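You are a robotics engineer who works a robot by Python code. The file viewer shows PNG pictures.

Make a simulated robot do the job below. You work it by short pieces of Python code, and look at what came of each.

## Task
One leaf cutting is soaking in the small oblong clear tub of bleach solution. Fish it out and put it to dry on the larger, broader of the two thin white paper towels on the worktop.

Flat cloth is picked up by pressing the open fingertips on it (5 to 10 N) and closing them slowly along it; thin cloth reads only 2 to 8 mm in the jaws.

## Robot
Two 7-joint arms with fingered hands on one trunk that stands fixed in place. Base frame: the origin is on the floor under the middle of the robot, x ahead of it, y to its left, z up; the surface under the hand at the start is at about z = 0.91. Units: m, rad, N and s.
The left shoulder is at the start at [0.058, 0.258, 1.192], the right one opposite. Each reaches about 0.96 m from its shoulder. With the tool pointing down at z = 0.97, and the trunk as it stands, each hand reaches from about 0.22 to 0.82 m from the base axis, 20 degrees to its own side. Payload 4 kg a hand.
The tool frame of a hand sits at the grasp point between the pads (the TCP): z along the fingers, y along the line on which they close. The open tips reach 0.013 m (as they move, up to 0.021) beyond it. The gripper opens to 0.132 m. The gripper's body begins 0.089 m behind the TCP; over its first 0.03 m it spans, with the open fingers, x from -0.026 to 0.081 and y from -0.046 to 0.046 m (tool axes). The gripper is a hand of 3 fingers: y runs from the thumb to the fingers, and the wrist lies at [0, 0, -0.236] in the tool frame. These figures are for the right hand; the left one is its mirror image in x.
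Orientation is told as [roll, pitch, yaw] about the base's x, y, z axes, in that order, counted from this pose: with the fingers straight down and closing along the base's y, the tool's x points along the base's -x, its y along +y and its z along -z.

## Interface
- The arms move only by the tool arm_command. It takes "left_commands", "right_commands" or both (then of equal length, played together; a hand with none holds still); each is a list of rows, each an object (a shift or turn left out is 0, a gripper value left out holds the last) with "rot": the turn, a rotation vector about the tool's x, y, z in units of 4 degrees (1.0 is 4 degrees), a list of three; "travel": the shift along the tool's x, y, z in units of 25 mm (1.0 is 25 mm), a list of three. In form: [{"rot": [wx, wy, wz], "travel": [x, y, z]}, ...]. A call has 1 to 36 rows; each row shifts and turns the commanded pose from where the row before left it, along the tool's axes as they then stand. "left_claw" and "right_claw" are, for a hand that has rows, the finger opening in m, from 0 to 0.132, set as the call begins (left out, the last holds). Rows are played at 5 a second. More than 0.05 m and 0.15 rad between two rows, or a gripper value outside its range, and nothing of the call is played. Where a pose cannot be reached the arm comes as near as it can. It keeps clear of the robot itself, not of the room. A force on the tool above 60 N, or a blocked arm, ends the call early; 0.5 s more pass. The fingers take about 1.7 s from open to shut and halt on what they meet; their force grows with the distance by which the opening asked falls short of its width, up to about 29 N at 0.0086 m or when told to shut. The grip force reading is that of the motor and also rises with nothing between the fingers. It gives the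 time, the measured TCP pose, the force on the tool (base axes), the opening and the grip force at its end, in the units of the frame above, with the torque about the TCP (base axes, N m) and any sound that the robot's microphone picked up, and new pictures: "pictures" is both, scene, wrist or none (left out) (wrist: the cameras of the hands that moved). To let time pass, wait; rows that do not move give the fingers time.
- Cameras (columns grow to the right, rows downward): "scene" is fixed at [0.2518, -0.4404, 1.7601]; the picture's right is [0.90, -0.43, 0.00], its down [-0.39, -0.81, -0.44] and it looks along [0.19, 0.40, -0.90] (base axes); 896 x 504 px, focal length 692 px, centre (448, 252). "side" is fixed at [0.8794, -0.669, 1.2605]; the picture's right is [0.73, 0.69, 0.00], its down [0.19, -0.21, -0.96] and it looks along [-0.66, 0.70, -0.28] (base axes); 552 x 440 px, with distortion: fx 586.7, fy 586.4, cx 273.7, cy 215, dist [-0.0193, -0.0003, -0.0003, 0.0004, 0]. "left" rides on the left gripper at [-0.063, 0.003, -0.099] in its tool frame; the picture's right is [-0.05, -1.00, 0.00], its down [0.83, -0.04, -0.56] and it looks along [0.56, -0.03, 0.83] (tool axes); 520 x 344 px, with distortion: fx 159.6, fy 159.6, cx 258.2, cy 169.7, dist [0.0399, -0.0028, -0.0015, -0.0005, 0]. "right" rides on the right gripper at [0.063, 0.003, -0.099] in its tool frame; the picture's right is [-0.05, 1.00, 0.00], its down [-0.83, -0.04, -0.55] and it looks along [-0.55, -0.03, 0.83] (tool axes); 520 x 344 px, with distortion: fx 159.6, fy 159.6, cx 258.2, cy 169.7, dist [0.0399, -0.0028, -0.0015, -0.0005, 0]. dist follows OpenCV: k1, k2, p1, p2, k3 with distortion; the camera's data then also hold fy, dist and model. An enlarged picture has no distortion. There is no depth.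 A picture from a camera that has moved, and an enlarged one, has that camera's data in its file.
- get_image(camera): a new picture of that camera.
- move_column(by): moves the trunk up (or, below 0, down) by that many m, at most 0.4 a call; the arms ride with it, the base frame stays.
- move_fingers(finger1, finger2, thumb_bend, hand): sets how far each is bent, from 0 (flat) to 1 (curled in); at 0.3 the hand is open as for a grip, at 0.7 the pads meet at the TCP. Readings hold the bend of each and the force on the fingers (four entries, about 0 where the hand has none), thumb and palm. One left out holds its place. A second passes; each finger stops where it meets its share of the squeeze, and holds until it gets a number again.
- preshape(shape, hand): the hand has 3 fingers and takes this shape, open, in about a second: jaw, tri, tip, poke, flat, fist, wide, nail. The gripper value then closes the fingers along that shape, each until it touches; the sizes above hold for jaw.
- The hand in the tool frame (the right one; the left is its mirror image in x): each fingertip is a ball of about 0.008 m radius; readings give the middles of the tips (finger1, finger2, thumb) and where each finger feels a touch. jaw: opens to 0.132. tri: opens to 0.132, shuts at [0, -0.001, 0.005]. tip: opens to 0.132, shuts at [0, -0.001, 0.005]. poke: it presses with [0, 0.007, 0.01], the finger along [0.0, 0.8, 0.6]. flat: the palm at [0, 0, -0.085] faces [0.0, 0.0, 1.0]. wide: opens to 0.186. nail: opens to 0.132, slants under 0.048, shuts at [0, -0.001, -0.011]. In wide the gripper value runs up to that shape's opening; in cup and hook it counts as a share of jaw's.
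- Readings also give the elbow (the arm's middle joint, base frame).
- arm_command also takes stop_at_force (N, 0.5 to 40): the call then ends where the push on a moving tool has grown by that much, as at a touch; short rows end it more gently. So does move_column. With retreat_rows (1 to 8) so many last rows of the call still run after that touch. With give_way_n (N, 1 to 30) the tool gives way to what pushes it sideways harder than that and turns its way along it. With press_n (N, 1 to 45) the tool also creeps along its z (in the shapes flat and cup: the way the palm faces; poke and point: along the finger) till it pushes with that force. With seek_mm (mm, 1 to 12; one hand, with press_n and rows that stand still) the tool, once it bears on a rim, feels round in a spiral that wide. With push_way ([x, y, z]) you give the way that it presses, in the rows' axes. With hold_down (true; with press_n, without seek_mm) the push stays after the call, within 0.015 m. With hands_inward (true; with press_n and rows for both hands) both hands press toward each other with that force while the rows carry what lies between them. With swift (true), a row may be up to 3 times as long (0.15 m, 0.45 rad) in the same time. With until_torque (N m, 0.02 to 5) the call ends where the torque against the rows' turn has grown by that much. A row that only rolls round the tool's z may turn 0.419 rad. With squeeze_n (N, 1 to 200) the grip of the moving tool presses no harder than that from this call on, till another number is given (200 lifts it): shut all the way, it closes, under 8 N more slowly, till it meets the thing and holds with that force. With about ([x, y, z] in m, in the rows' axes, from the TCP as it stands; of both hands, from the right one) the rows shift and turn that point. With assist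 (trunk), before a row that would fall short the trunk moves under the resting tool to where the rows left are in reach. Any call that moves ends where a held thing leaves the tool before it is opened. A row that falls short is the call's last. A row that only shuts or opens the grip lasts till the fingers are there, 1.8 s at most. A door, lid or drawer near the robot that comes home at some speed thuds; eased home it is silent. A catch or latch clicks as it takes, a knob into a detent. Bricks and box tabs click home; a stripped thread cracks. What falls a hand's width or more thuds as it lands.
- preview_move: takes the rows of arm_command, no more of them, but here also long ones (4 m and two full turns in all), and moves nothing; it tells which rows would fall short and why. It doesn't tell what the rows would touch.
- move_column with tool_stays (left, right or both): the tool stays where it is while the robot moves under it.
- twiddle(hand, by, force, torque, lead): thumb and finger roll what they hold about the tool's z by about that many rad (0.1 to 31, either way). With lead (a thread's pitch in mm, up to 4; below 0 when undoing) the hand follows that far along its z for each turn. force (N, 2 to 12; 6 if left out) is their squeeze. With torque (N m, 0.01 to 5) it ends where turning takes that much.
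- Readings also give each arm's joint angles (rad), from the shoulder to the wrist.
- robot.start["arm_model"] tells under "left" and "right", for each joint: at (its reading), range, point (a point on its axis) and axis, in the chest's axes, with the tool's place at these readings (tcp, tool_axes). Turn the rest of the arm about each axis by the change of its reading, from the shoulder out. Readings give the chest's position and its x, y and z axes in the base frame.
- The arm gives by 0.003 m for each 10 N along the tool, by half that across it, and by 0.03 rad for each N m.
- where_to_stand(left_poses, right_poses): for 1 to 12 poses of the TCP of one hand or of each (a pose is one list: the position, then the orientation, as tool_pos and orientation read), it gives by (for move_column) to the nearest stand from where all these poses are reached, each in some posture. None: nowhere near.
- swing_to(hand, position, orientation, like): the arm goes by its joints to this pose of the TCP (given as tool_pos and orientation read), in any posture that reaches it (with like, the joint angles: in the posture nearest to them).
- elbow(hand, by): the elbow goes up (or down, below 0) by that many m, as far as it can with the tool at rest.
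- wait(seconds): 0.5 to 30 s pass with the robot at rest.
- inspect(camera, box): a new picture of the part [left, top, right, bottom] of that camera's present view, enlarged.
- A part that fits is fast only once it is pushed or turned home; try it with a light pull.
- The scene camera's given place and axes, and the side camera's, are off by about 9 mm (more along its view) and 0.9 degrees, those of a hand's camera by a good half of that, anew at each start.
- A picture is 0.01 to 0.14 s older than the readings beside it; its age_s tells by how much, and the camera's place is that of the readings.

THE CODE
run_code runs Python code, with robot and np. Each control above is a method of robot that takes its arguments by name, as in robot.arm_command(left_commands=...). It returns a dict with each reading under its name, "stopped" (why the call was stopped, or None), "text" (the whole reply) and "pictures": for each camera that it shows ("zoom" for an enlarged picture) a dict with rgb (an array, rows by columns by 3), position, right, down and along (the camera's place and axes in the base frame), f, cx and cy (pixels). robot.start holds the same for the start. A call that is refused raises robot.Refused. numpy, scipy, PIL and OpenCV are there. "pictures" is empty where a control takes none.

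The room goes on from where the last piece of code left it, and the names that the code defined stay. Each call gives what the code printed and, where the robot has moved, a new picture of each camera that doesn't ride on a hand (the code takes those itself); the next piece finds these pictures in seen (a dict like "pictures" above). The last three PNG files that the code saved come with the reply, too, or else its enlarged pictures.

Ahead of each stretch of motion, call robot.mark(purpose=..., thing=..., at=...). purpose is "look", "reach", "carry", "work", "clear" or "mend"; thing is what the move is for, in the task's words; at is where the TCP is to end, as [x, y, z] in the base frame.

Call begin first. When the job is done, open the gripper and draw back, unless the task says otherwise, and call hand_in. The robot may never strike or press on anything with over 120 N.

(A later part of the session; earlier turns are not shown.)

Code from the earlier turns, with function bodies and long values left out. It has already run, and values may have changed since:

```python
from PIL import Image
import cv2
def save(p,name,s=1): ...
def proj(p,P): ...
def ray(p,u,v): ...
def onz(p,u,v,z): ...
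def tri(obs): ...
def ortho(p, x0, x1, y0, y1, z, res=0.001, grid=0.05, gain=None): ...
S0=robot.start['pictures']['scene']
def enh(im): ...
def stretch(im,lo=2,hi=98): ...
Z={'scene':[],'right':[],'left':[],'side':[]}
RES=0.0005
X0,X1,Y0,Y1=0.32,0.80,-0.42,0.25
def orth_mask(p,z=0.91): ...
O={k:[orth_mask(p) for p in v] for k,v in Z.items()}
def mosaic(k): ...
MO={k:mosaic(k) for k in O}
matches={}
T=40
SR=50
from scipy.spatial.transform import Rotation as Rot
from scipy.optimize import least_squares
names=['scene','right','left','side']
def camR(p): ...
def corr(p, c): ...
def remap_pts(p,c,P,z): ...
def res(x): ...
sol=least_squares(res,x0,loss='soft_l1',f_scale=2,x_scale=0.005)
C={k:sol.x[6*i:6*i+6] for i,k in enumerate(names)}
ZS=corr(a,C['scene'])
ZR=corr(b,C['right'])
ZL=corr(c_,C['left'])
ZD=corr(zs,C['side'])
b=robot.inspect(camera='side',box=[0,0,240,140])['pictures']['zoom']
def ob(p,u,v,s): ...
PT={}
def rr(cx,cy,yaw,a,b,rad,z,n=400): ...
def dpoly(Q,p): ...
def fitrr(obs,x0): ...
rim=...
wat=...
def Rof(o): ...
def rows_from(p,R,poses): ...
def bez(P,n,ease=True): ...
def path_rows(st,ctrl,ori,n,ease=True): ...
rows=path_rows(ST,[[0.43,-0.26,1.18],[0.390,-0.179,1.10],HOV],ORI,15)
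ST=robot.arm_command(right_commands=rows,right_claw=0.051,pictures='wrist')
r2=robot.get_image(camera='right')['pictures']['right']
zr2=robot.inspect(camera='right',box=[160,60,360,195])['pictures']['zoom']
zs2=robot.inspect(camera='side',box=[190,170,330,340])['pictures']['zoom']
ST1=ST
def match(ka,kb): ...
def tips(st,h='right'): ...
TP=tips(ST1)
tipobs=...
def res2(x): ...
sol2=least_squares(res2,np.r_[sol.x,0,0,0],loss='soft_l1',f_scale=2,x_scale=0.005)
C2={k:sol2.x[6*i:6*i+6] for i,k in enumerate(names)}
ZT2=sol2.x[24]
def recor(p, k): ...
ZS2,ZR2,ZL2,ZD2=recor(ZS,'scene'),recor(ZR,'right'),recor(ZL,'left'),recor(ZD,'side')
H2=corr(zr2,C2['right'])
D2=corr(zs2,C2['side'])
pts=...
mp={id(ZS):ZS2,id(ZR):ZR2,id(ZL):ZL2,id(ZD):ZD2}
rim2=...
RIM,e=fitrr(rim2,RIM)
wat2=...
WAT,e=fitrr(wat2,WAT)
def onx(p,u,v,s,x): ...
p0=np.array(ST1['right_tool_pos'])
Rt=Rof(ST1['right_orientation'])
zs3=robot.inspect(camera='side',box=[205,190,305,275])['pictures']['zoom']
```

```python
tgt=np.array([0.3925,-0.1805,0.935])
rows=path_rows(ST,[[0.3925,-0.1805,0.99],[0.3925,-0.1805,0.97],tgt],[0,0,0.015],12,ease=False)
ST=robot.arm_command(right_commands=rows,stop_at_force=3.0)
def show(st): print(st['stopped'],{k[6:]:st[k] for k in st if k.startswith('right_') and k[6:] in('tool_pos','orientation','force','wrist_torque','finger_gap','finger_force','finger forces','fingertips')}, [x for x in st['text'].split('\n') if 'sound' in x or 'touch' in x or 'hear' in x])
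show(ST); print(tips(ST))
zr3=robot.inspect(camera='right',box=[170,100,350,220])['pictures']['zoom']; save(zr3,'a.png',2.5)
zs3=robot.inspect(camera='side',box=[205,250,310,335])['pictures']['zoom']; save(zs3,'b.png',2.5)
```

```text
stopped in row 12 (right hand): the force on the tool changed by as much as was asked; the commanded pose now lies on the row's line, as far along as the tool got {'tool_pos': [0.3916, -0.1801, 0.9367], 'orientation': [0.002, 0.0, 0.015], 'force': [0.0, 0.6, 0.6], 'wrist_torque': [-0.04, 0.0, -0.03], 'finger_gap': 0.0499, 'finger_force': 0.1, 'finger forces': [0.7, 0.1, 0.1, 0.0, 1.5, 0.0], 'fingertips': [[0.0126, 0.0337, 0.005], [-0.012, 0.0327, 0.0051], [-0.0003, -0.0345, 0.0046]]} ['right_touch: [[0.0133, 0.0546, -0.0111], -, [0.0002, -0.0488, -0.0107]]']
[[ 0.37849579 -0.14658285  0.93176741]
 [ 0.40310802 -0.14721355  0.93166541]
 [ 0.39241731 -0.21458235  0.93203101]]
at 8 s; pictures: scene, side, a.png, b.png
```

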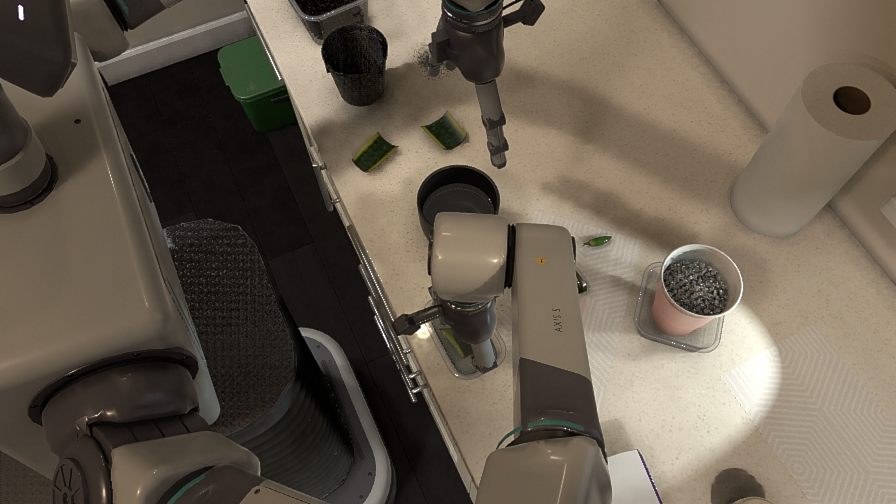

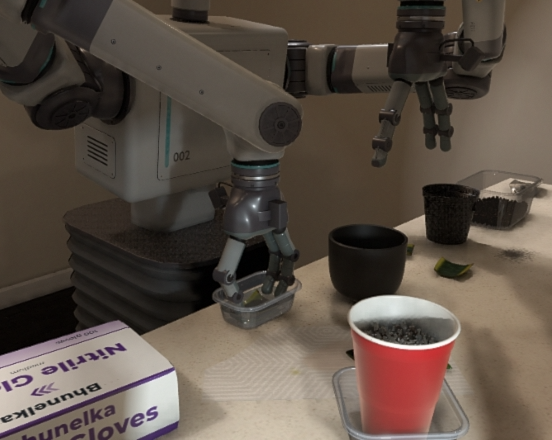

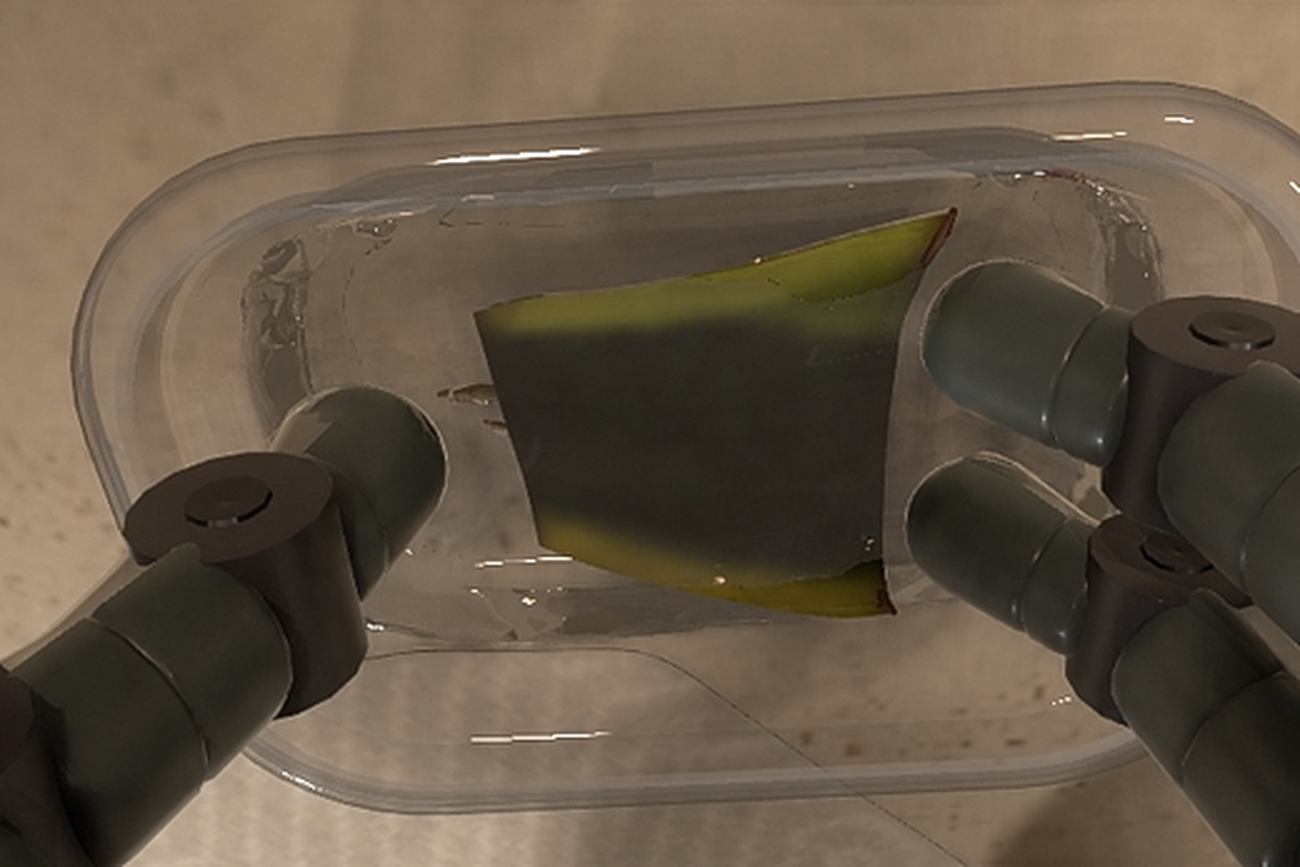

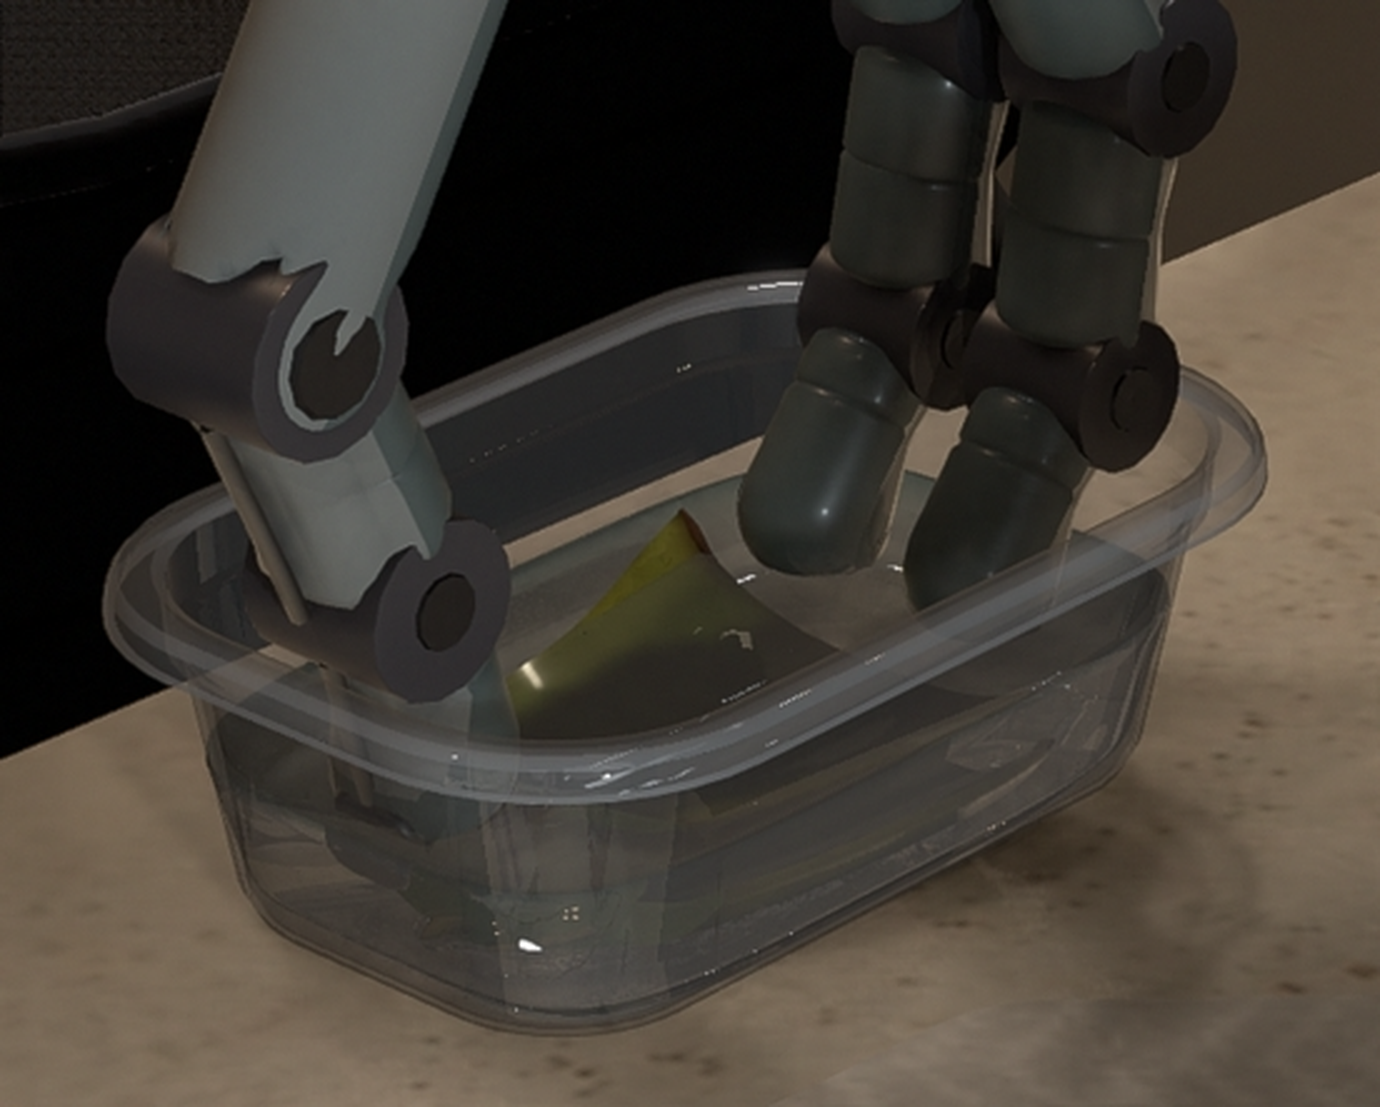

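```python
H3=corr(zr3,C2['right'])
# the cut edges, by intersecting their curves in two views
def edge3d(pa,sa,A,pb,sb,B):
    B=(np.array(B,float)+.5)/sb-.5; out=[]
    for u,v in A:
        zs_=np.arange(0.908,0.94,0.0001); P=np.array([onz(pa,(u+.5)/sa-.5,(v+.5)/sa-.5,z) for z in zs_])
        d=[dpoly(B,q) for q in proj(pb,P)]; i=int(np.argmin(d)); out.append(P[i])
    return np.round(np.array(out),4)
wideR=[(837,112),(800,165),(760,218),(720,283),(688,345),(660,415),(637,475),(620,540),(612,590),(613,626)]
narR=[(386,233),(365,290),(350,350),(338,420),(330,480),(327,534)]
wideH=[(794,313),(778,355),(766,400),(758,450),(753,500),(752,545),(757,575)]
narH=[(503,365),(510,405),(519,445),(529,485),(538,523)]
print(edge3d(H2,2.5,wideH,ZR2,2.5,wideR)); print(edge3d(H2,2.5,narH,ZR2,2.5,narR))
for k,uv in (('A near,+y',(956,208)),('B far,+y',(895,613)),('C far,-y',(541,544)),('D near,-y',(475,313))):
    print(k,np.round(onz(H3,(uv[0]+.5)/2.5-.5,(uv[1]+.5)/2.5-.5,PT[k][2]),4),np.round(PT[k],4))
Image.fromarray(ortho(H3,0.345,0.445,-0.25,-0.11,0.920,res=0.000125,grid=0.01)).save('a.png')
Image.fromarray(ortho(H3,0.345,0.445,-0.25,-0.11,0.9475,res=0.000125,grid=0.01)).save('b.png')
for P in tips(ST): print((proj(H3,P)+.5)*2.5)
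```

```text
[[ 0.3662 -0.1554  0.9304]
 [ 0.3739 -0.1571  0.926 ]
 [ 0.3827 -0.1585  0.9223]
 [ 0.3922 -0.1595  0.9211]
 [ 0.4019 -0.1602  0.9211]
 [ 0.4104 -0.1603  0.9228]
 [ 0.4161 -0.1593  0.9242]]
[[ 0.3743 -0.204   0.9248]
 [ 0.3818 -0.2038  0.9229]
 [ 0.3894 -0.203   0.9222]
 [ 0.3971 -0.2019  0.922 ]
 [ 0.4043 -0.2008  0.9231]]
A near,+y [ 0.3663 -0.1539  0.9309] [ 0.3664 -0.1557  0.9309]
B far,+y [ 0.4221 -0.1535  0.9239] [ 0.4164 -0.1594  0.9239]
C far,-y [ 0.41   -0.1981  0.9236] [ 0.4041 -0.2014  0.9236]
D near,-y [ 0.3778 -0.2025  0.9262] [ 0.3741 -0.2042  0.9262]
[1016.37044848  325.62163549]
[978.83630108 524.41515957]
[373.37707774 462.20493058]
at 8 s; pictures: a.png, b.png
```

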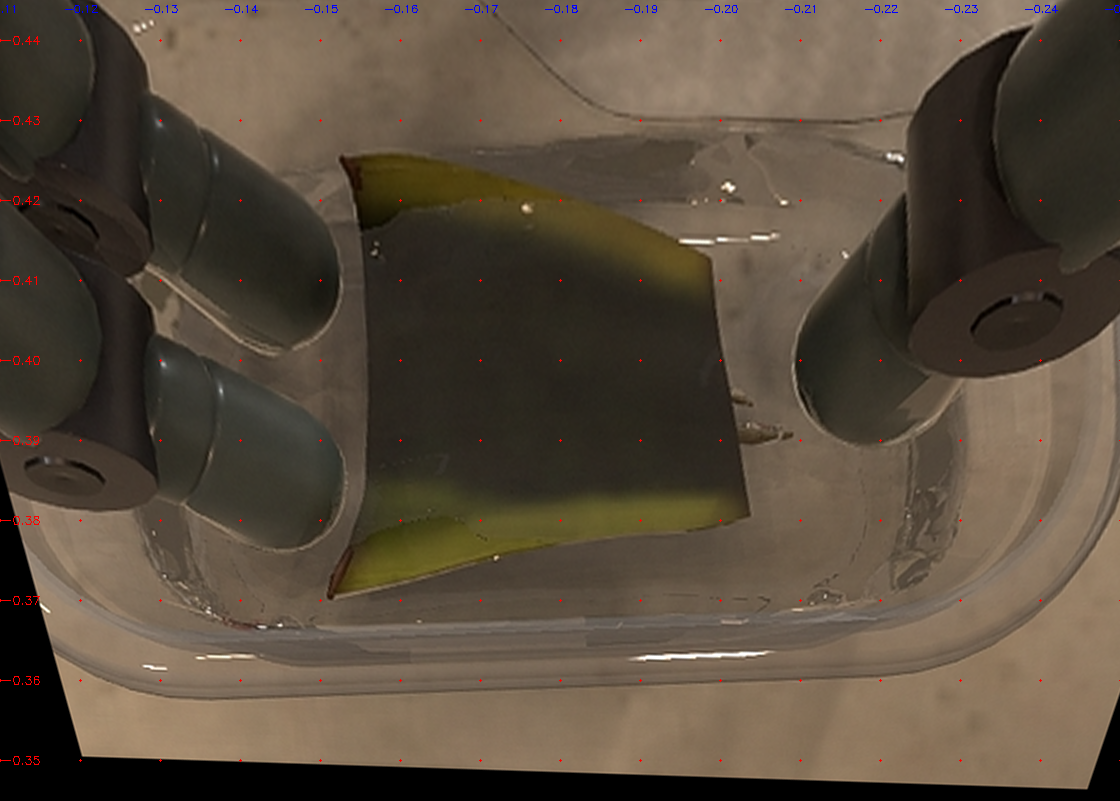

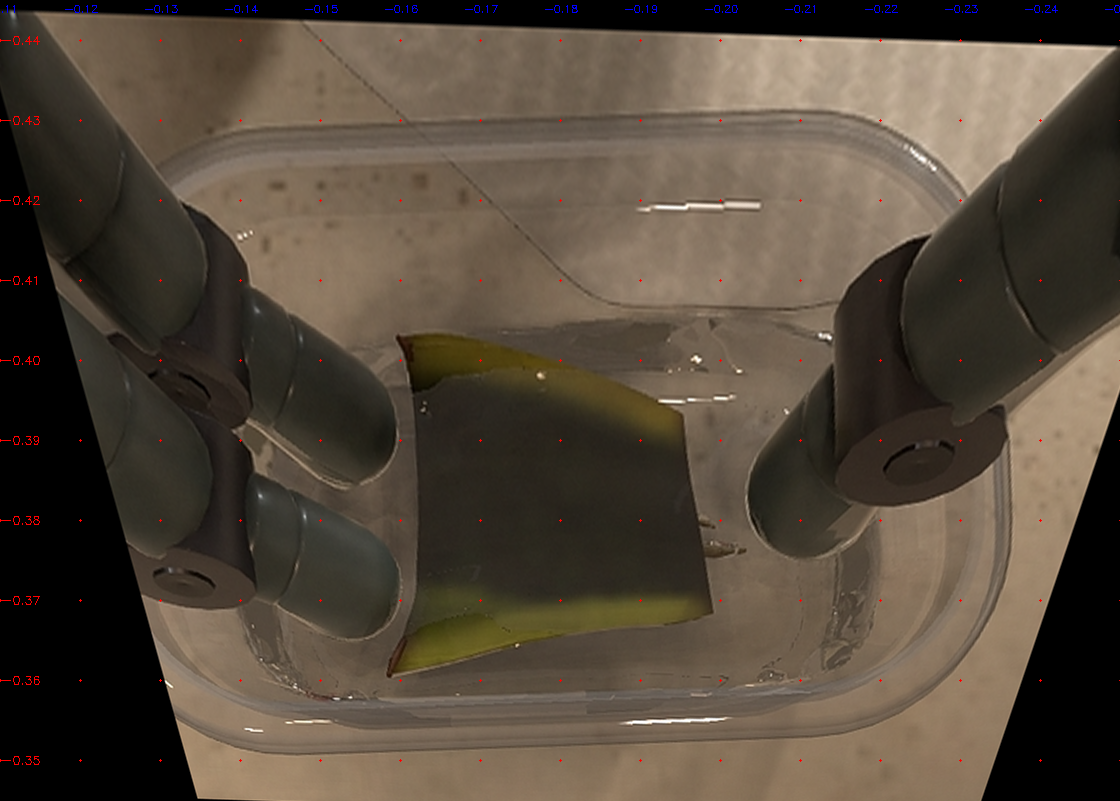

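```python
a=robot.inspect(camera='scene',box=[420,285,520,385])['pictures']['zoom']; save(a,'a.png',2); S3=corr(a,C2['scene'])
c_=robot.inspect(camera='left',box=[315,135,395,190])['pictures']['zoom']; save(c_,'b.png',2.5); L3=corr(c_,C2['left'])
d_=robot.inspect(camera='side',box=[210,262,302,335])['pictures']['zoom']; save(d_,'c.png',2.5); D4=corr(d_,C2['side'])
D3=corr(zs3,C2['side'])
print(tri([ob(H3,956,208,2.5),ob(D3,682,510,2.5)]))
```

```text
(array([ 0.36639788, -0.15371458,  0.93118656]), [array([1. , 0.7]), array([-1. ,  0.5])])
at 8 s; pictures: a.png, b.png, c.png
```

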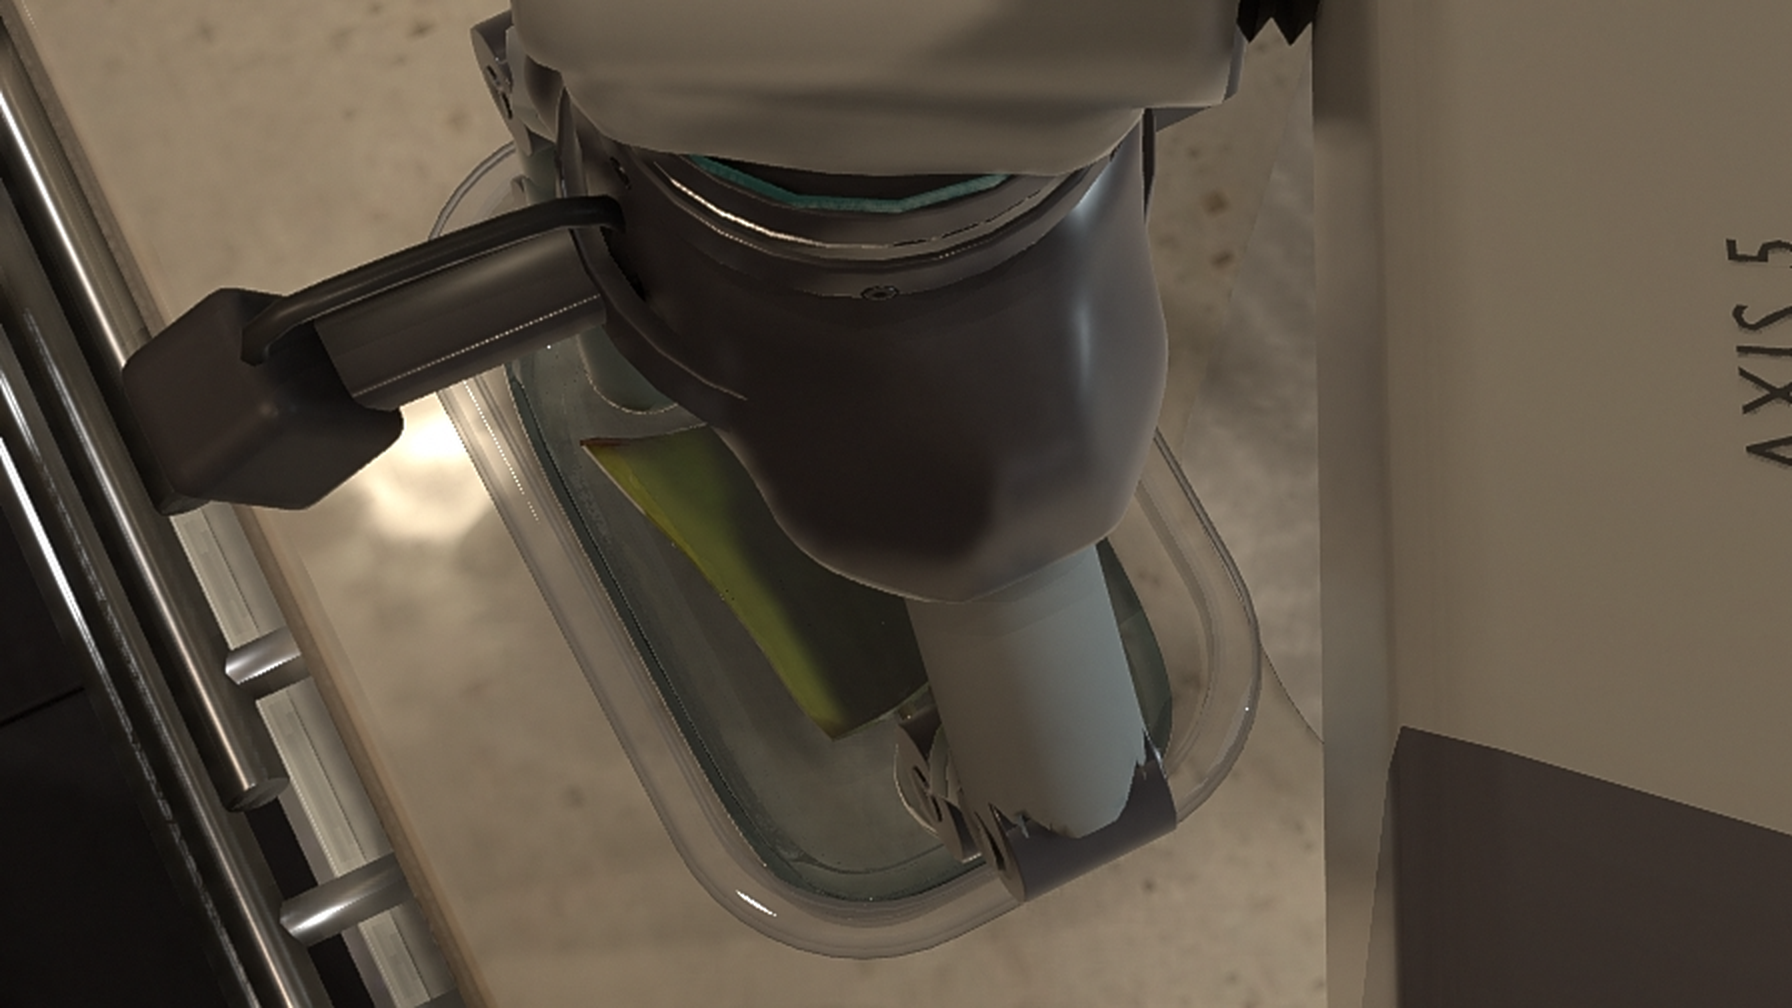

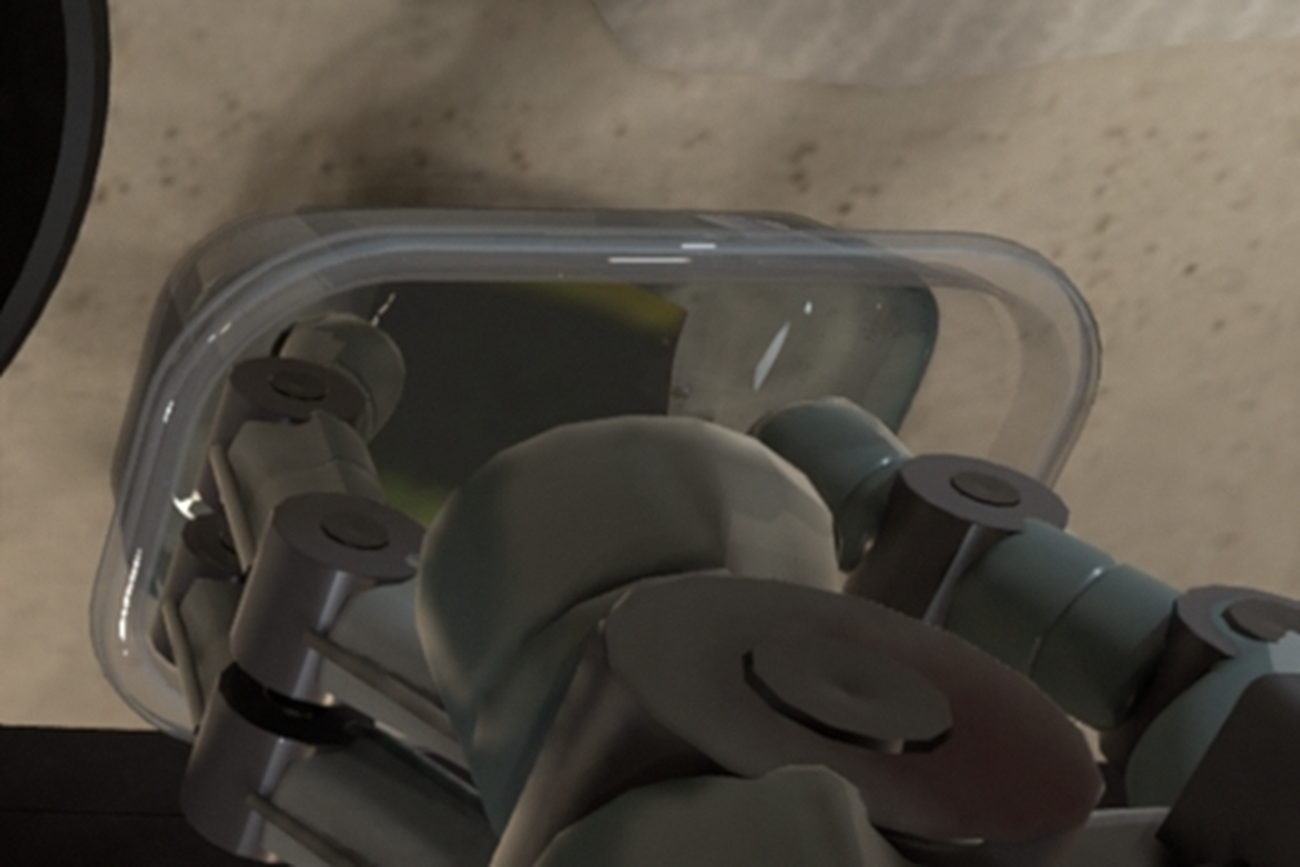

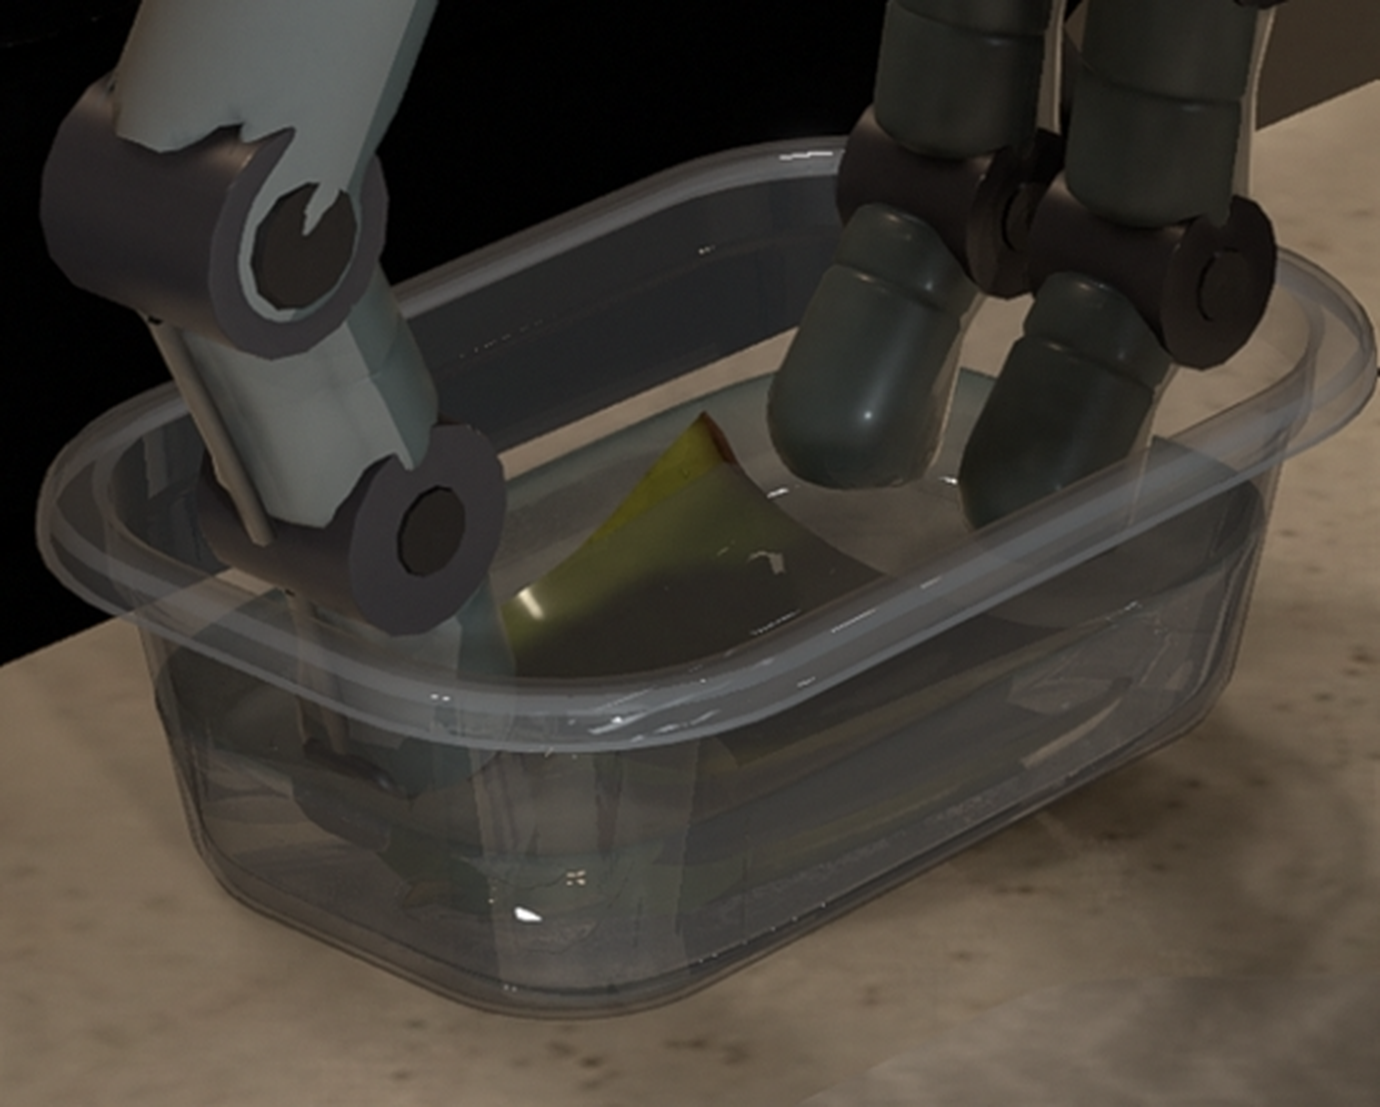

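```python
Q={}
for k,o in {'A':[ob(H3,956,208,2.5),ob(D4,703,411,2.5),ob(S3,581,440,2)],'C':[ob(H3,541,544,2.5),ob(L3,687,311,2.5)],'D':[ob(H3,475,313,2.5),ob(S3,833,740,2)]}.items():
    X,e=tri(o); Q[k]=X; print(k,np.round(X,4),e)
# rigid fit of the leaf
old={'A':PT['A near,+y'],'B':PT['B far,+y'],'C':PT['C far,-y'],'D':PT['D near,-y'],'r':PT['root']}
cen=np.mean([old[k] for k in 'ABCD'],0)
obsL=[('A',H3,956,208,2.5),('A',D4,703,411,2.5),('A',S3,581,440,2),('C',H3,541,544,2.5),('C',L3,687,311,2.5),('D',H3,475,313,2.5),('D',S3,833,740,2),('B',H3,895,613,2.5),('r',H3,438,394,2.5)]
def mv(x,P): return Rot.from_rotvec(x[:3]).apply(P-cen)+cen+x[3:]
def f(x):
    o=[]
    for k,p,u,v,s in obsL:
        P=mv(x,old[k]); o+=list((proj(p,P)-((np.array([u,v])+.5)/s-.5))*np.linalg.norm(P-p['position'])/p['f']*1000)
    return o
so=least_squares(f,np.zeros(6),x_scale=0.005); print(np.round(np.degrees(so.x[:3]),1),np.round(so.x[3:]*1000,1),np.round(so.fun,1))
WE=edge3d(H2,2.5,wideH,ZR2,2.5,wideR); NE=edge3d(H2,2.5,narH,ZR2,2.5,narR)
print(np.round(mv(so.x,WE),4));print(np.round(mv(so.x,NE),4))
rim3=[(S3,2,[(432,235),(465,180),(510,147),(440,400),(560,630),(690,880),(770,940),(870,958),(960,935),(1200,805),(1255,720),(1250,600),(1160,432)]),
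      (H3,2.5,[(72,380),(110,245),(220,160),(500,122),(900,94),(1150,82),(1260,110),(115,530),(300,785),(450,813),(800,797),(1080,770)]),
      (D4,2.5,[(37,530),(90,445),(170,395),(500,243),(790,137),(1330,275),(1378,360),(1330,440),(560,751),(300,690),(90,600)]),
      (L3,2.5,[(1101,350),(1070,270),(980,233),(1065,470),(91,620),(130,700)])]
RIM3,e=fitrr(rim3,RIM); print(np.round(RIM3,4),e)
```

```text
A [ 0.3668 -0.154   0.9315] [array([-0.1,  2.8]), array([-0.6,  0.9]), array([-2.3,  0.5])]
C [ 0.4093 -0.1976  0.9241] [array([ 1.4, -1. ]), array([ 1.9, -0.2])]
D [ 0.3793 -0.2023  0.9247] [array([2. , 2.8]), array([-1.8,  3.2])]
[ 3.  -4.1  4.2] [3.  3.1 1.5] [-0.8  1.4 -0.3  0.4  0.2  0.4  0.8 -0.2  0.5  0.9  0.5  0.7 -0.8  0.7
  0.3 -0.5  0.9 -0.2]
[[ 0.3672 -0.1544  0.9314]
 [ 0.3753 -0.1553  0.9274]
 [ 0.3844 -0.1558  0.9243]
 [ 0.394  -0.1561  0.9238]
 [ 0.4037 -0.1561  0.9245]
 [ 0.412  -0.1557  0.9268]
 [ 0.4175 -0.1544  0.9286]]
[[ 0.3793 -0.2019  0.9239]
 [ 0.3869 -0.2011  0.9226]
 [ 0.3944 -0.1997  0.9225]
 [ 0.402  -0.198   0.9229]
 [ 0.409  -0.1965  0.9246]]
[ 0.392  -0.1775  0.0301  0.0398  0.0597  0.0279  0.9462] 0.7213925673504957
at 8 s; pictures: none, as the robot has not moved
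```

```python
robot.mark(purpose='reach',thing='leaf cutting in the tub of bleach solution',at=[0.3918,-0.1788,0.928])
p=np.array(ST['right_tool_pos']);R=Rof(ST['right_orientation'])
zs_=[0.9367,0.9355,0.934,0.9325,0.931,0.9295,0.928]
rows=rows_from(p,R,[(np.array([0.3918,-0.1788 if i else -0.1792,z]),Rof([0.002,0,0.025])) for i,z in enumerate(zs_)])
ST=robot.arm_command(right_commands=rows,right_claw=0.0455,stop_at_force=5.0)
show(ST); print(tips(ST))
zr4=robot.inspect(camera='right',box=[170,100,350,220])['pictures']['zoom']; save(zr4,'a.png',2.5)
zs4=robot.inspect(camera='side',box=[210,262,302,335])['pictures']['zoom']; save(zs4,'b.png',2.5)
```

```text
stopped in row 3 (right hand): the held thing left the tool; the commanded pose is now the measured one {'tool_pos': [0.3908, -0.1788, 0.9371], 'orientation': [0.005, 0.003, 0.024], 'force': [0.1, -0.9, -0.1], 'wrist_torque': [-0.01, -0.04, 0.01], 'finger_gap': 0.0454, 'finger_force': 0.1, 'finger forces': [0.0, 0.0, 0.0, 0.0, 0.0, 0.0], 'fingertips': [[0.0118, 0.0304, 0.006], [-0.0121, 0.0306, 0.0054], [0.0005, -0.0312, 0.0045]]} []
[[ 0.37825567 -0.14866274  0.9312875 ]
 [ 0.40214576 -0.14789221  0.93181679]
 [ 0.39103436 -0.20998047  0.93244558]]
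at 10 s; pictures: scene, side, a.png, b.png
```

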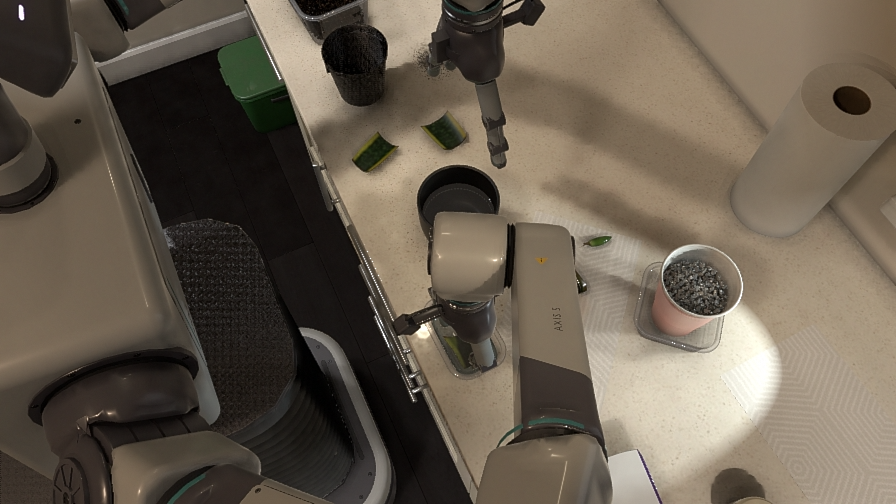

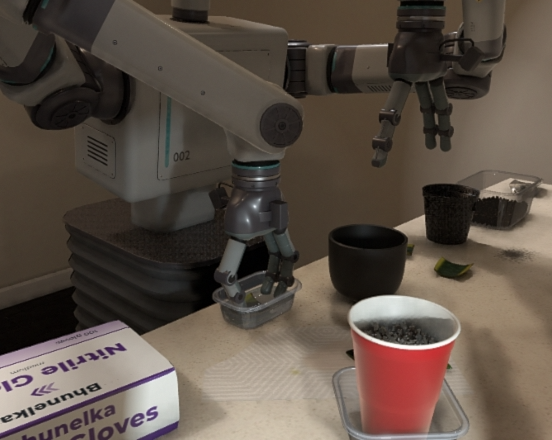

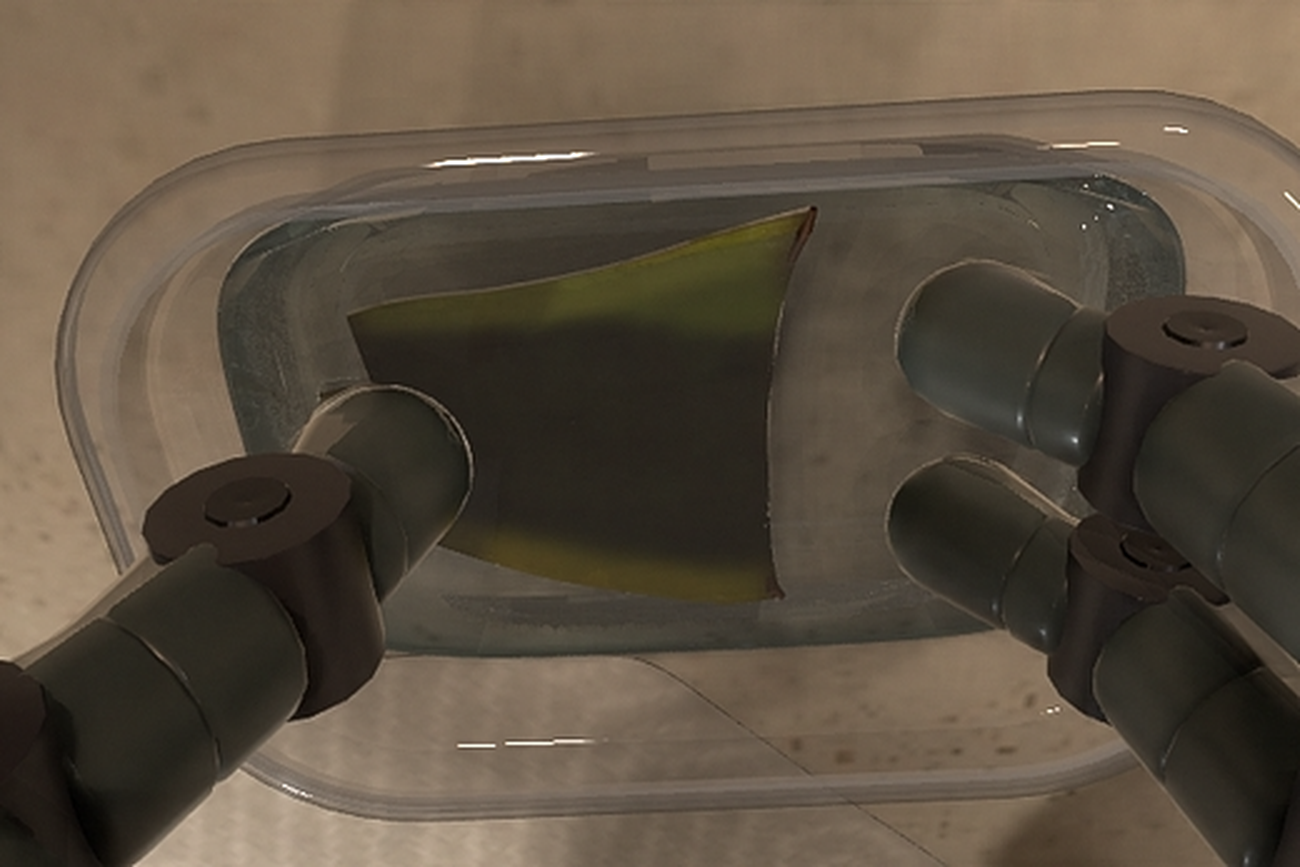

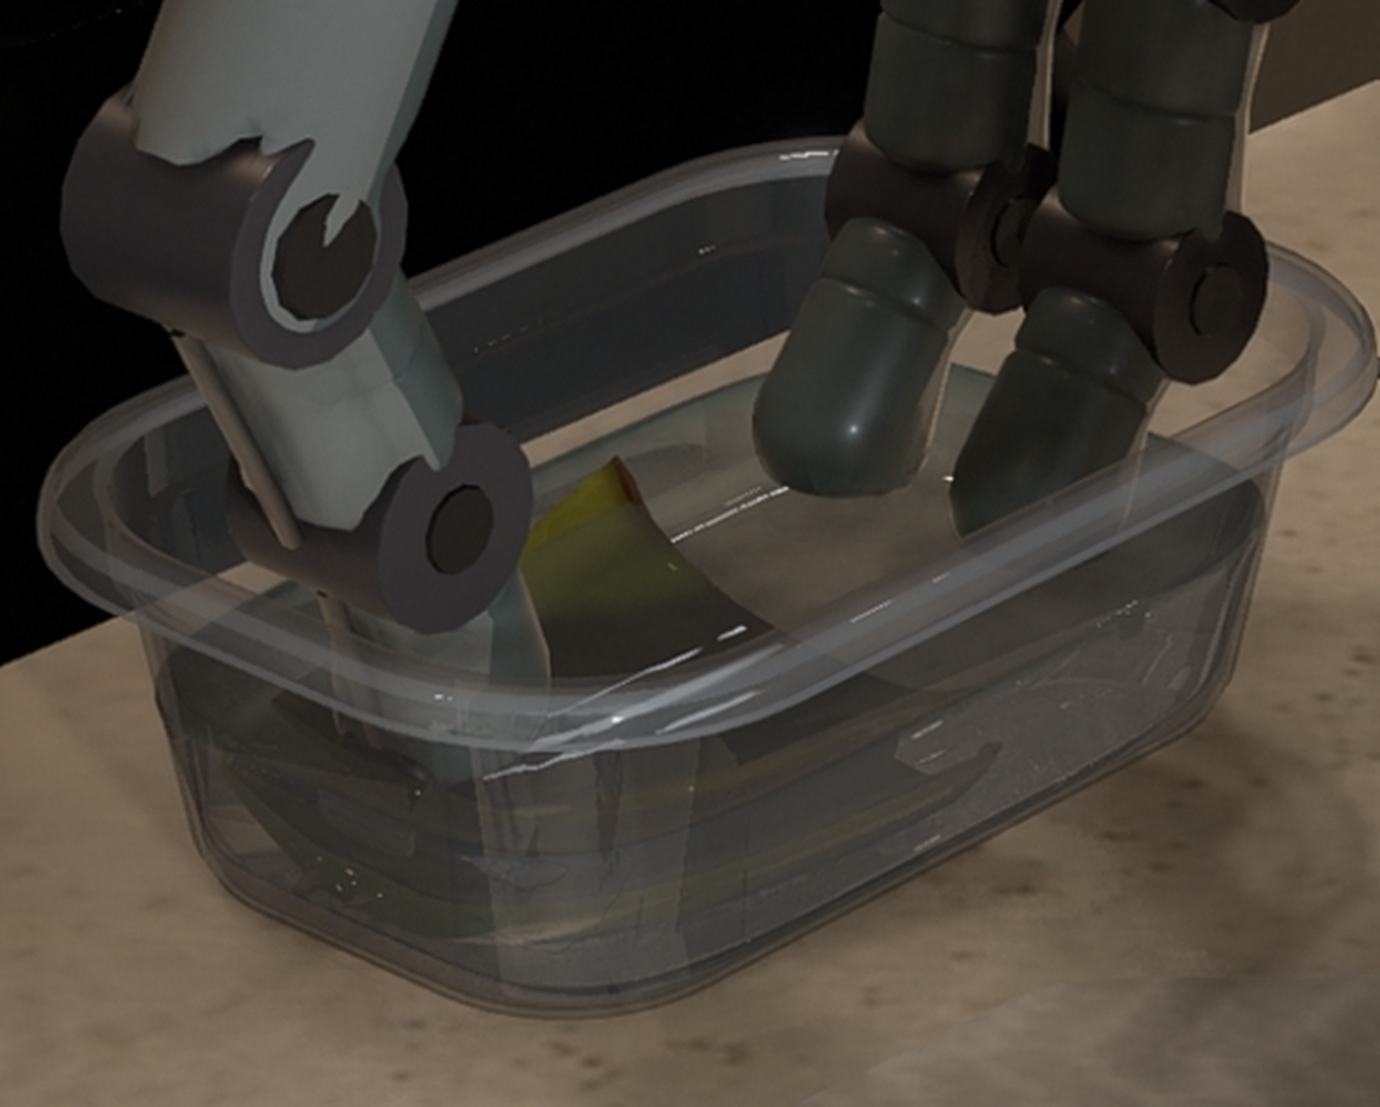

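```python
H4=corr(zr4,C2['right']); D5=corr(zs4,C2['side'])
def fitleaf(obsL,x0=None):
    def f(x):
        o=[]
        for k,p,u,v,s in obsL:
            P=mv(x,old[k]); o+=list((proj(p,P)-((np.array([u,v])+.5)/s-.5))*np.linalg.norm(P-p['position'])/p['f']*1000)
        return o+list(x[:3]/0.1*0.5)
    so=least_squares(f,np.zeros(6) if x0 is None else x0,x_scale=0.005); print(np.round(np.degrees(so.x[:3]),1),np.round(so.x[3:]*1000,1),np.round(so.fun,1))
    print(np.round(mv(so.x,WE),4));print(np.round(mv(so.x,NE),4)); return so.x
LX=fitleaf([('A',H4,817,206,2.5),('A',D5,616,456,2.5),('B',H4,784,598,2.5),('D',H4,348,317,2.5),('r',H4,319,396,2.5)])
g=robot.inspect(camera='right',box=[170,100,350,220]); print(g.keys()); zr5=g['pictures']['zoom']; save(zr5,'a.png',2.5)
a=robot.inspect(camera='scene',box=[420,285,520,385])['pictures']['zoom']; save(a,'b.png',2)
```

```text
[-3.9 -3.1  2.8] [ 0.6 -9.4  2.5] [ 1.   0.9 -1.6  0.5 -0.1  0.   0.6  0.2 -0.2 -0.1 -0.3 -0.3  0.2]
[[ 0.3655 -0.1658  0.93  ]
 [ 0.3735 -0.1674  0.9261]
 [ 0.3825 -0.1686  0.923 ]
 [ 0.3921 -0.1692  0.9223]
 [ 0.4018 -0.1694  0.9229]
 [ 0.4102 -0.169   0.925 ]
 [ 0.4158 -0.1676  0.9267]]
[[ 0.3761 -0.2142  0.9282]
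 [ 0.3837 -0.2137  0.9266]
 [ 0.3913 -0.2126  0.9263]
 [ 0.3989 -0.2111  0.9264]
 [ 0.406  -0.2096  0.9278]]
dict_keys(['stopped', 'text', '2.91 times; it has an f, cx and cy of its own', 'pictures'])
at 10 s; pictures: a.png, b.png
```

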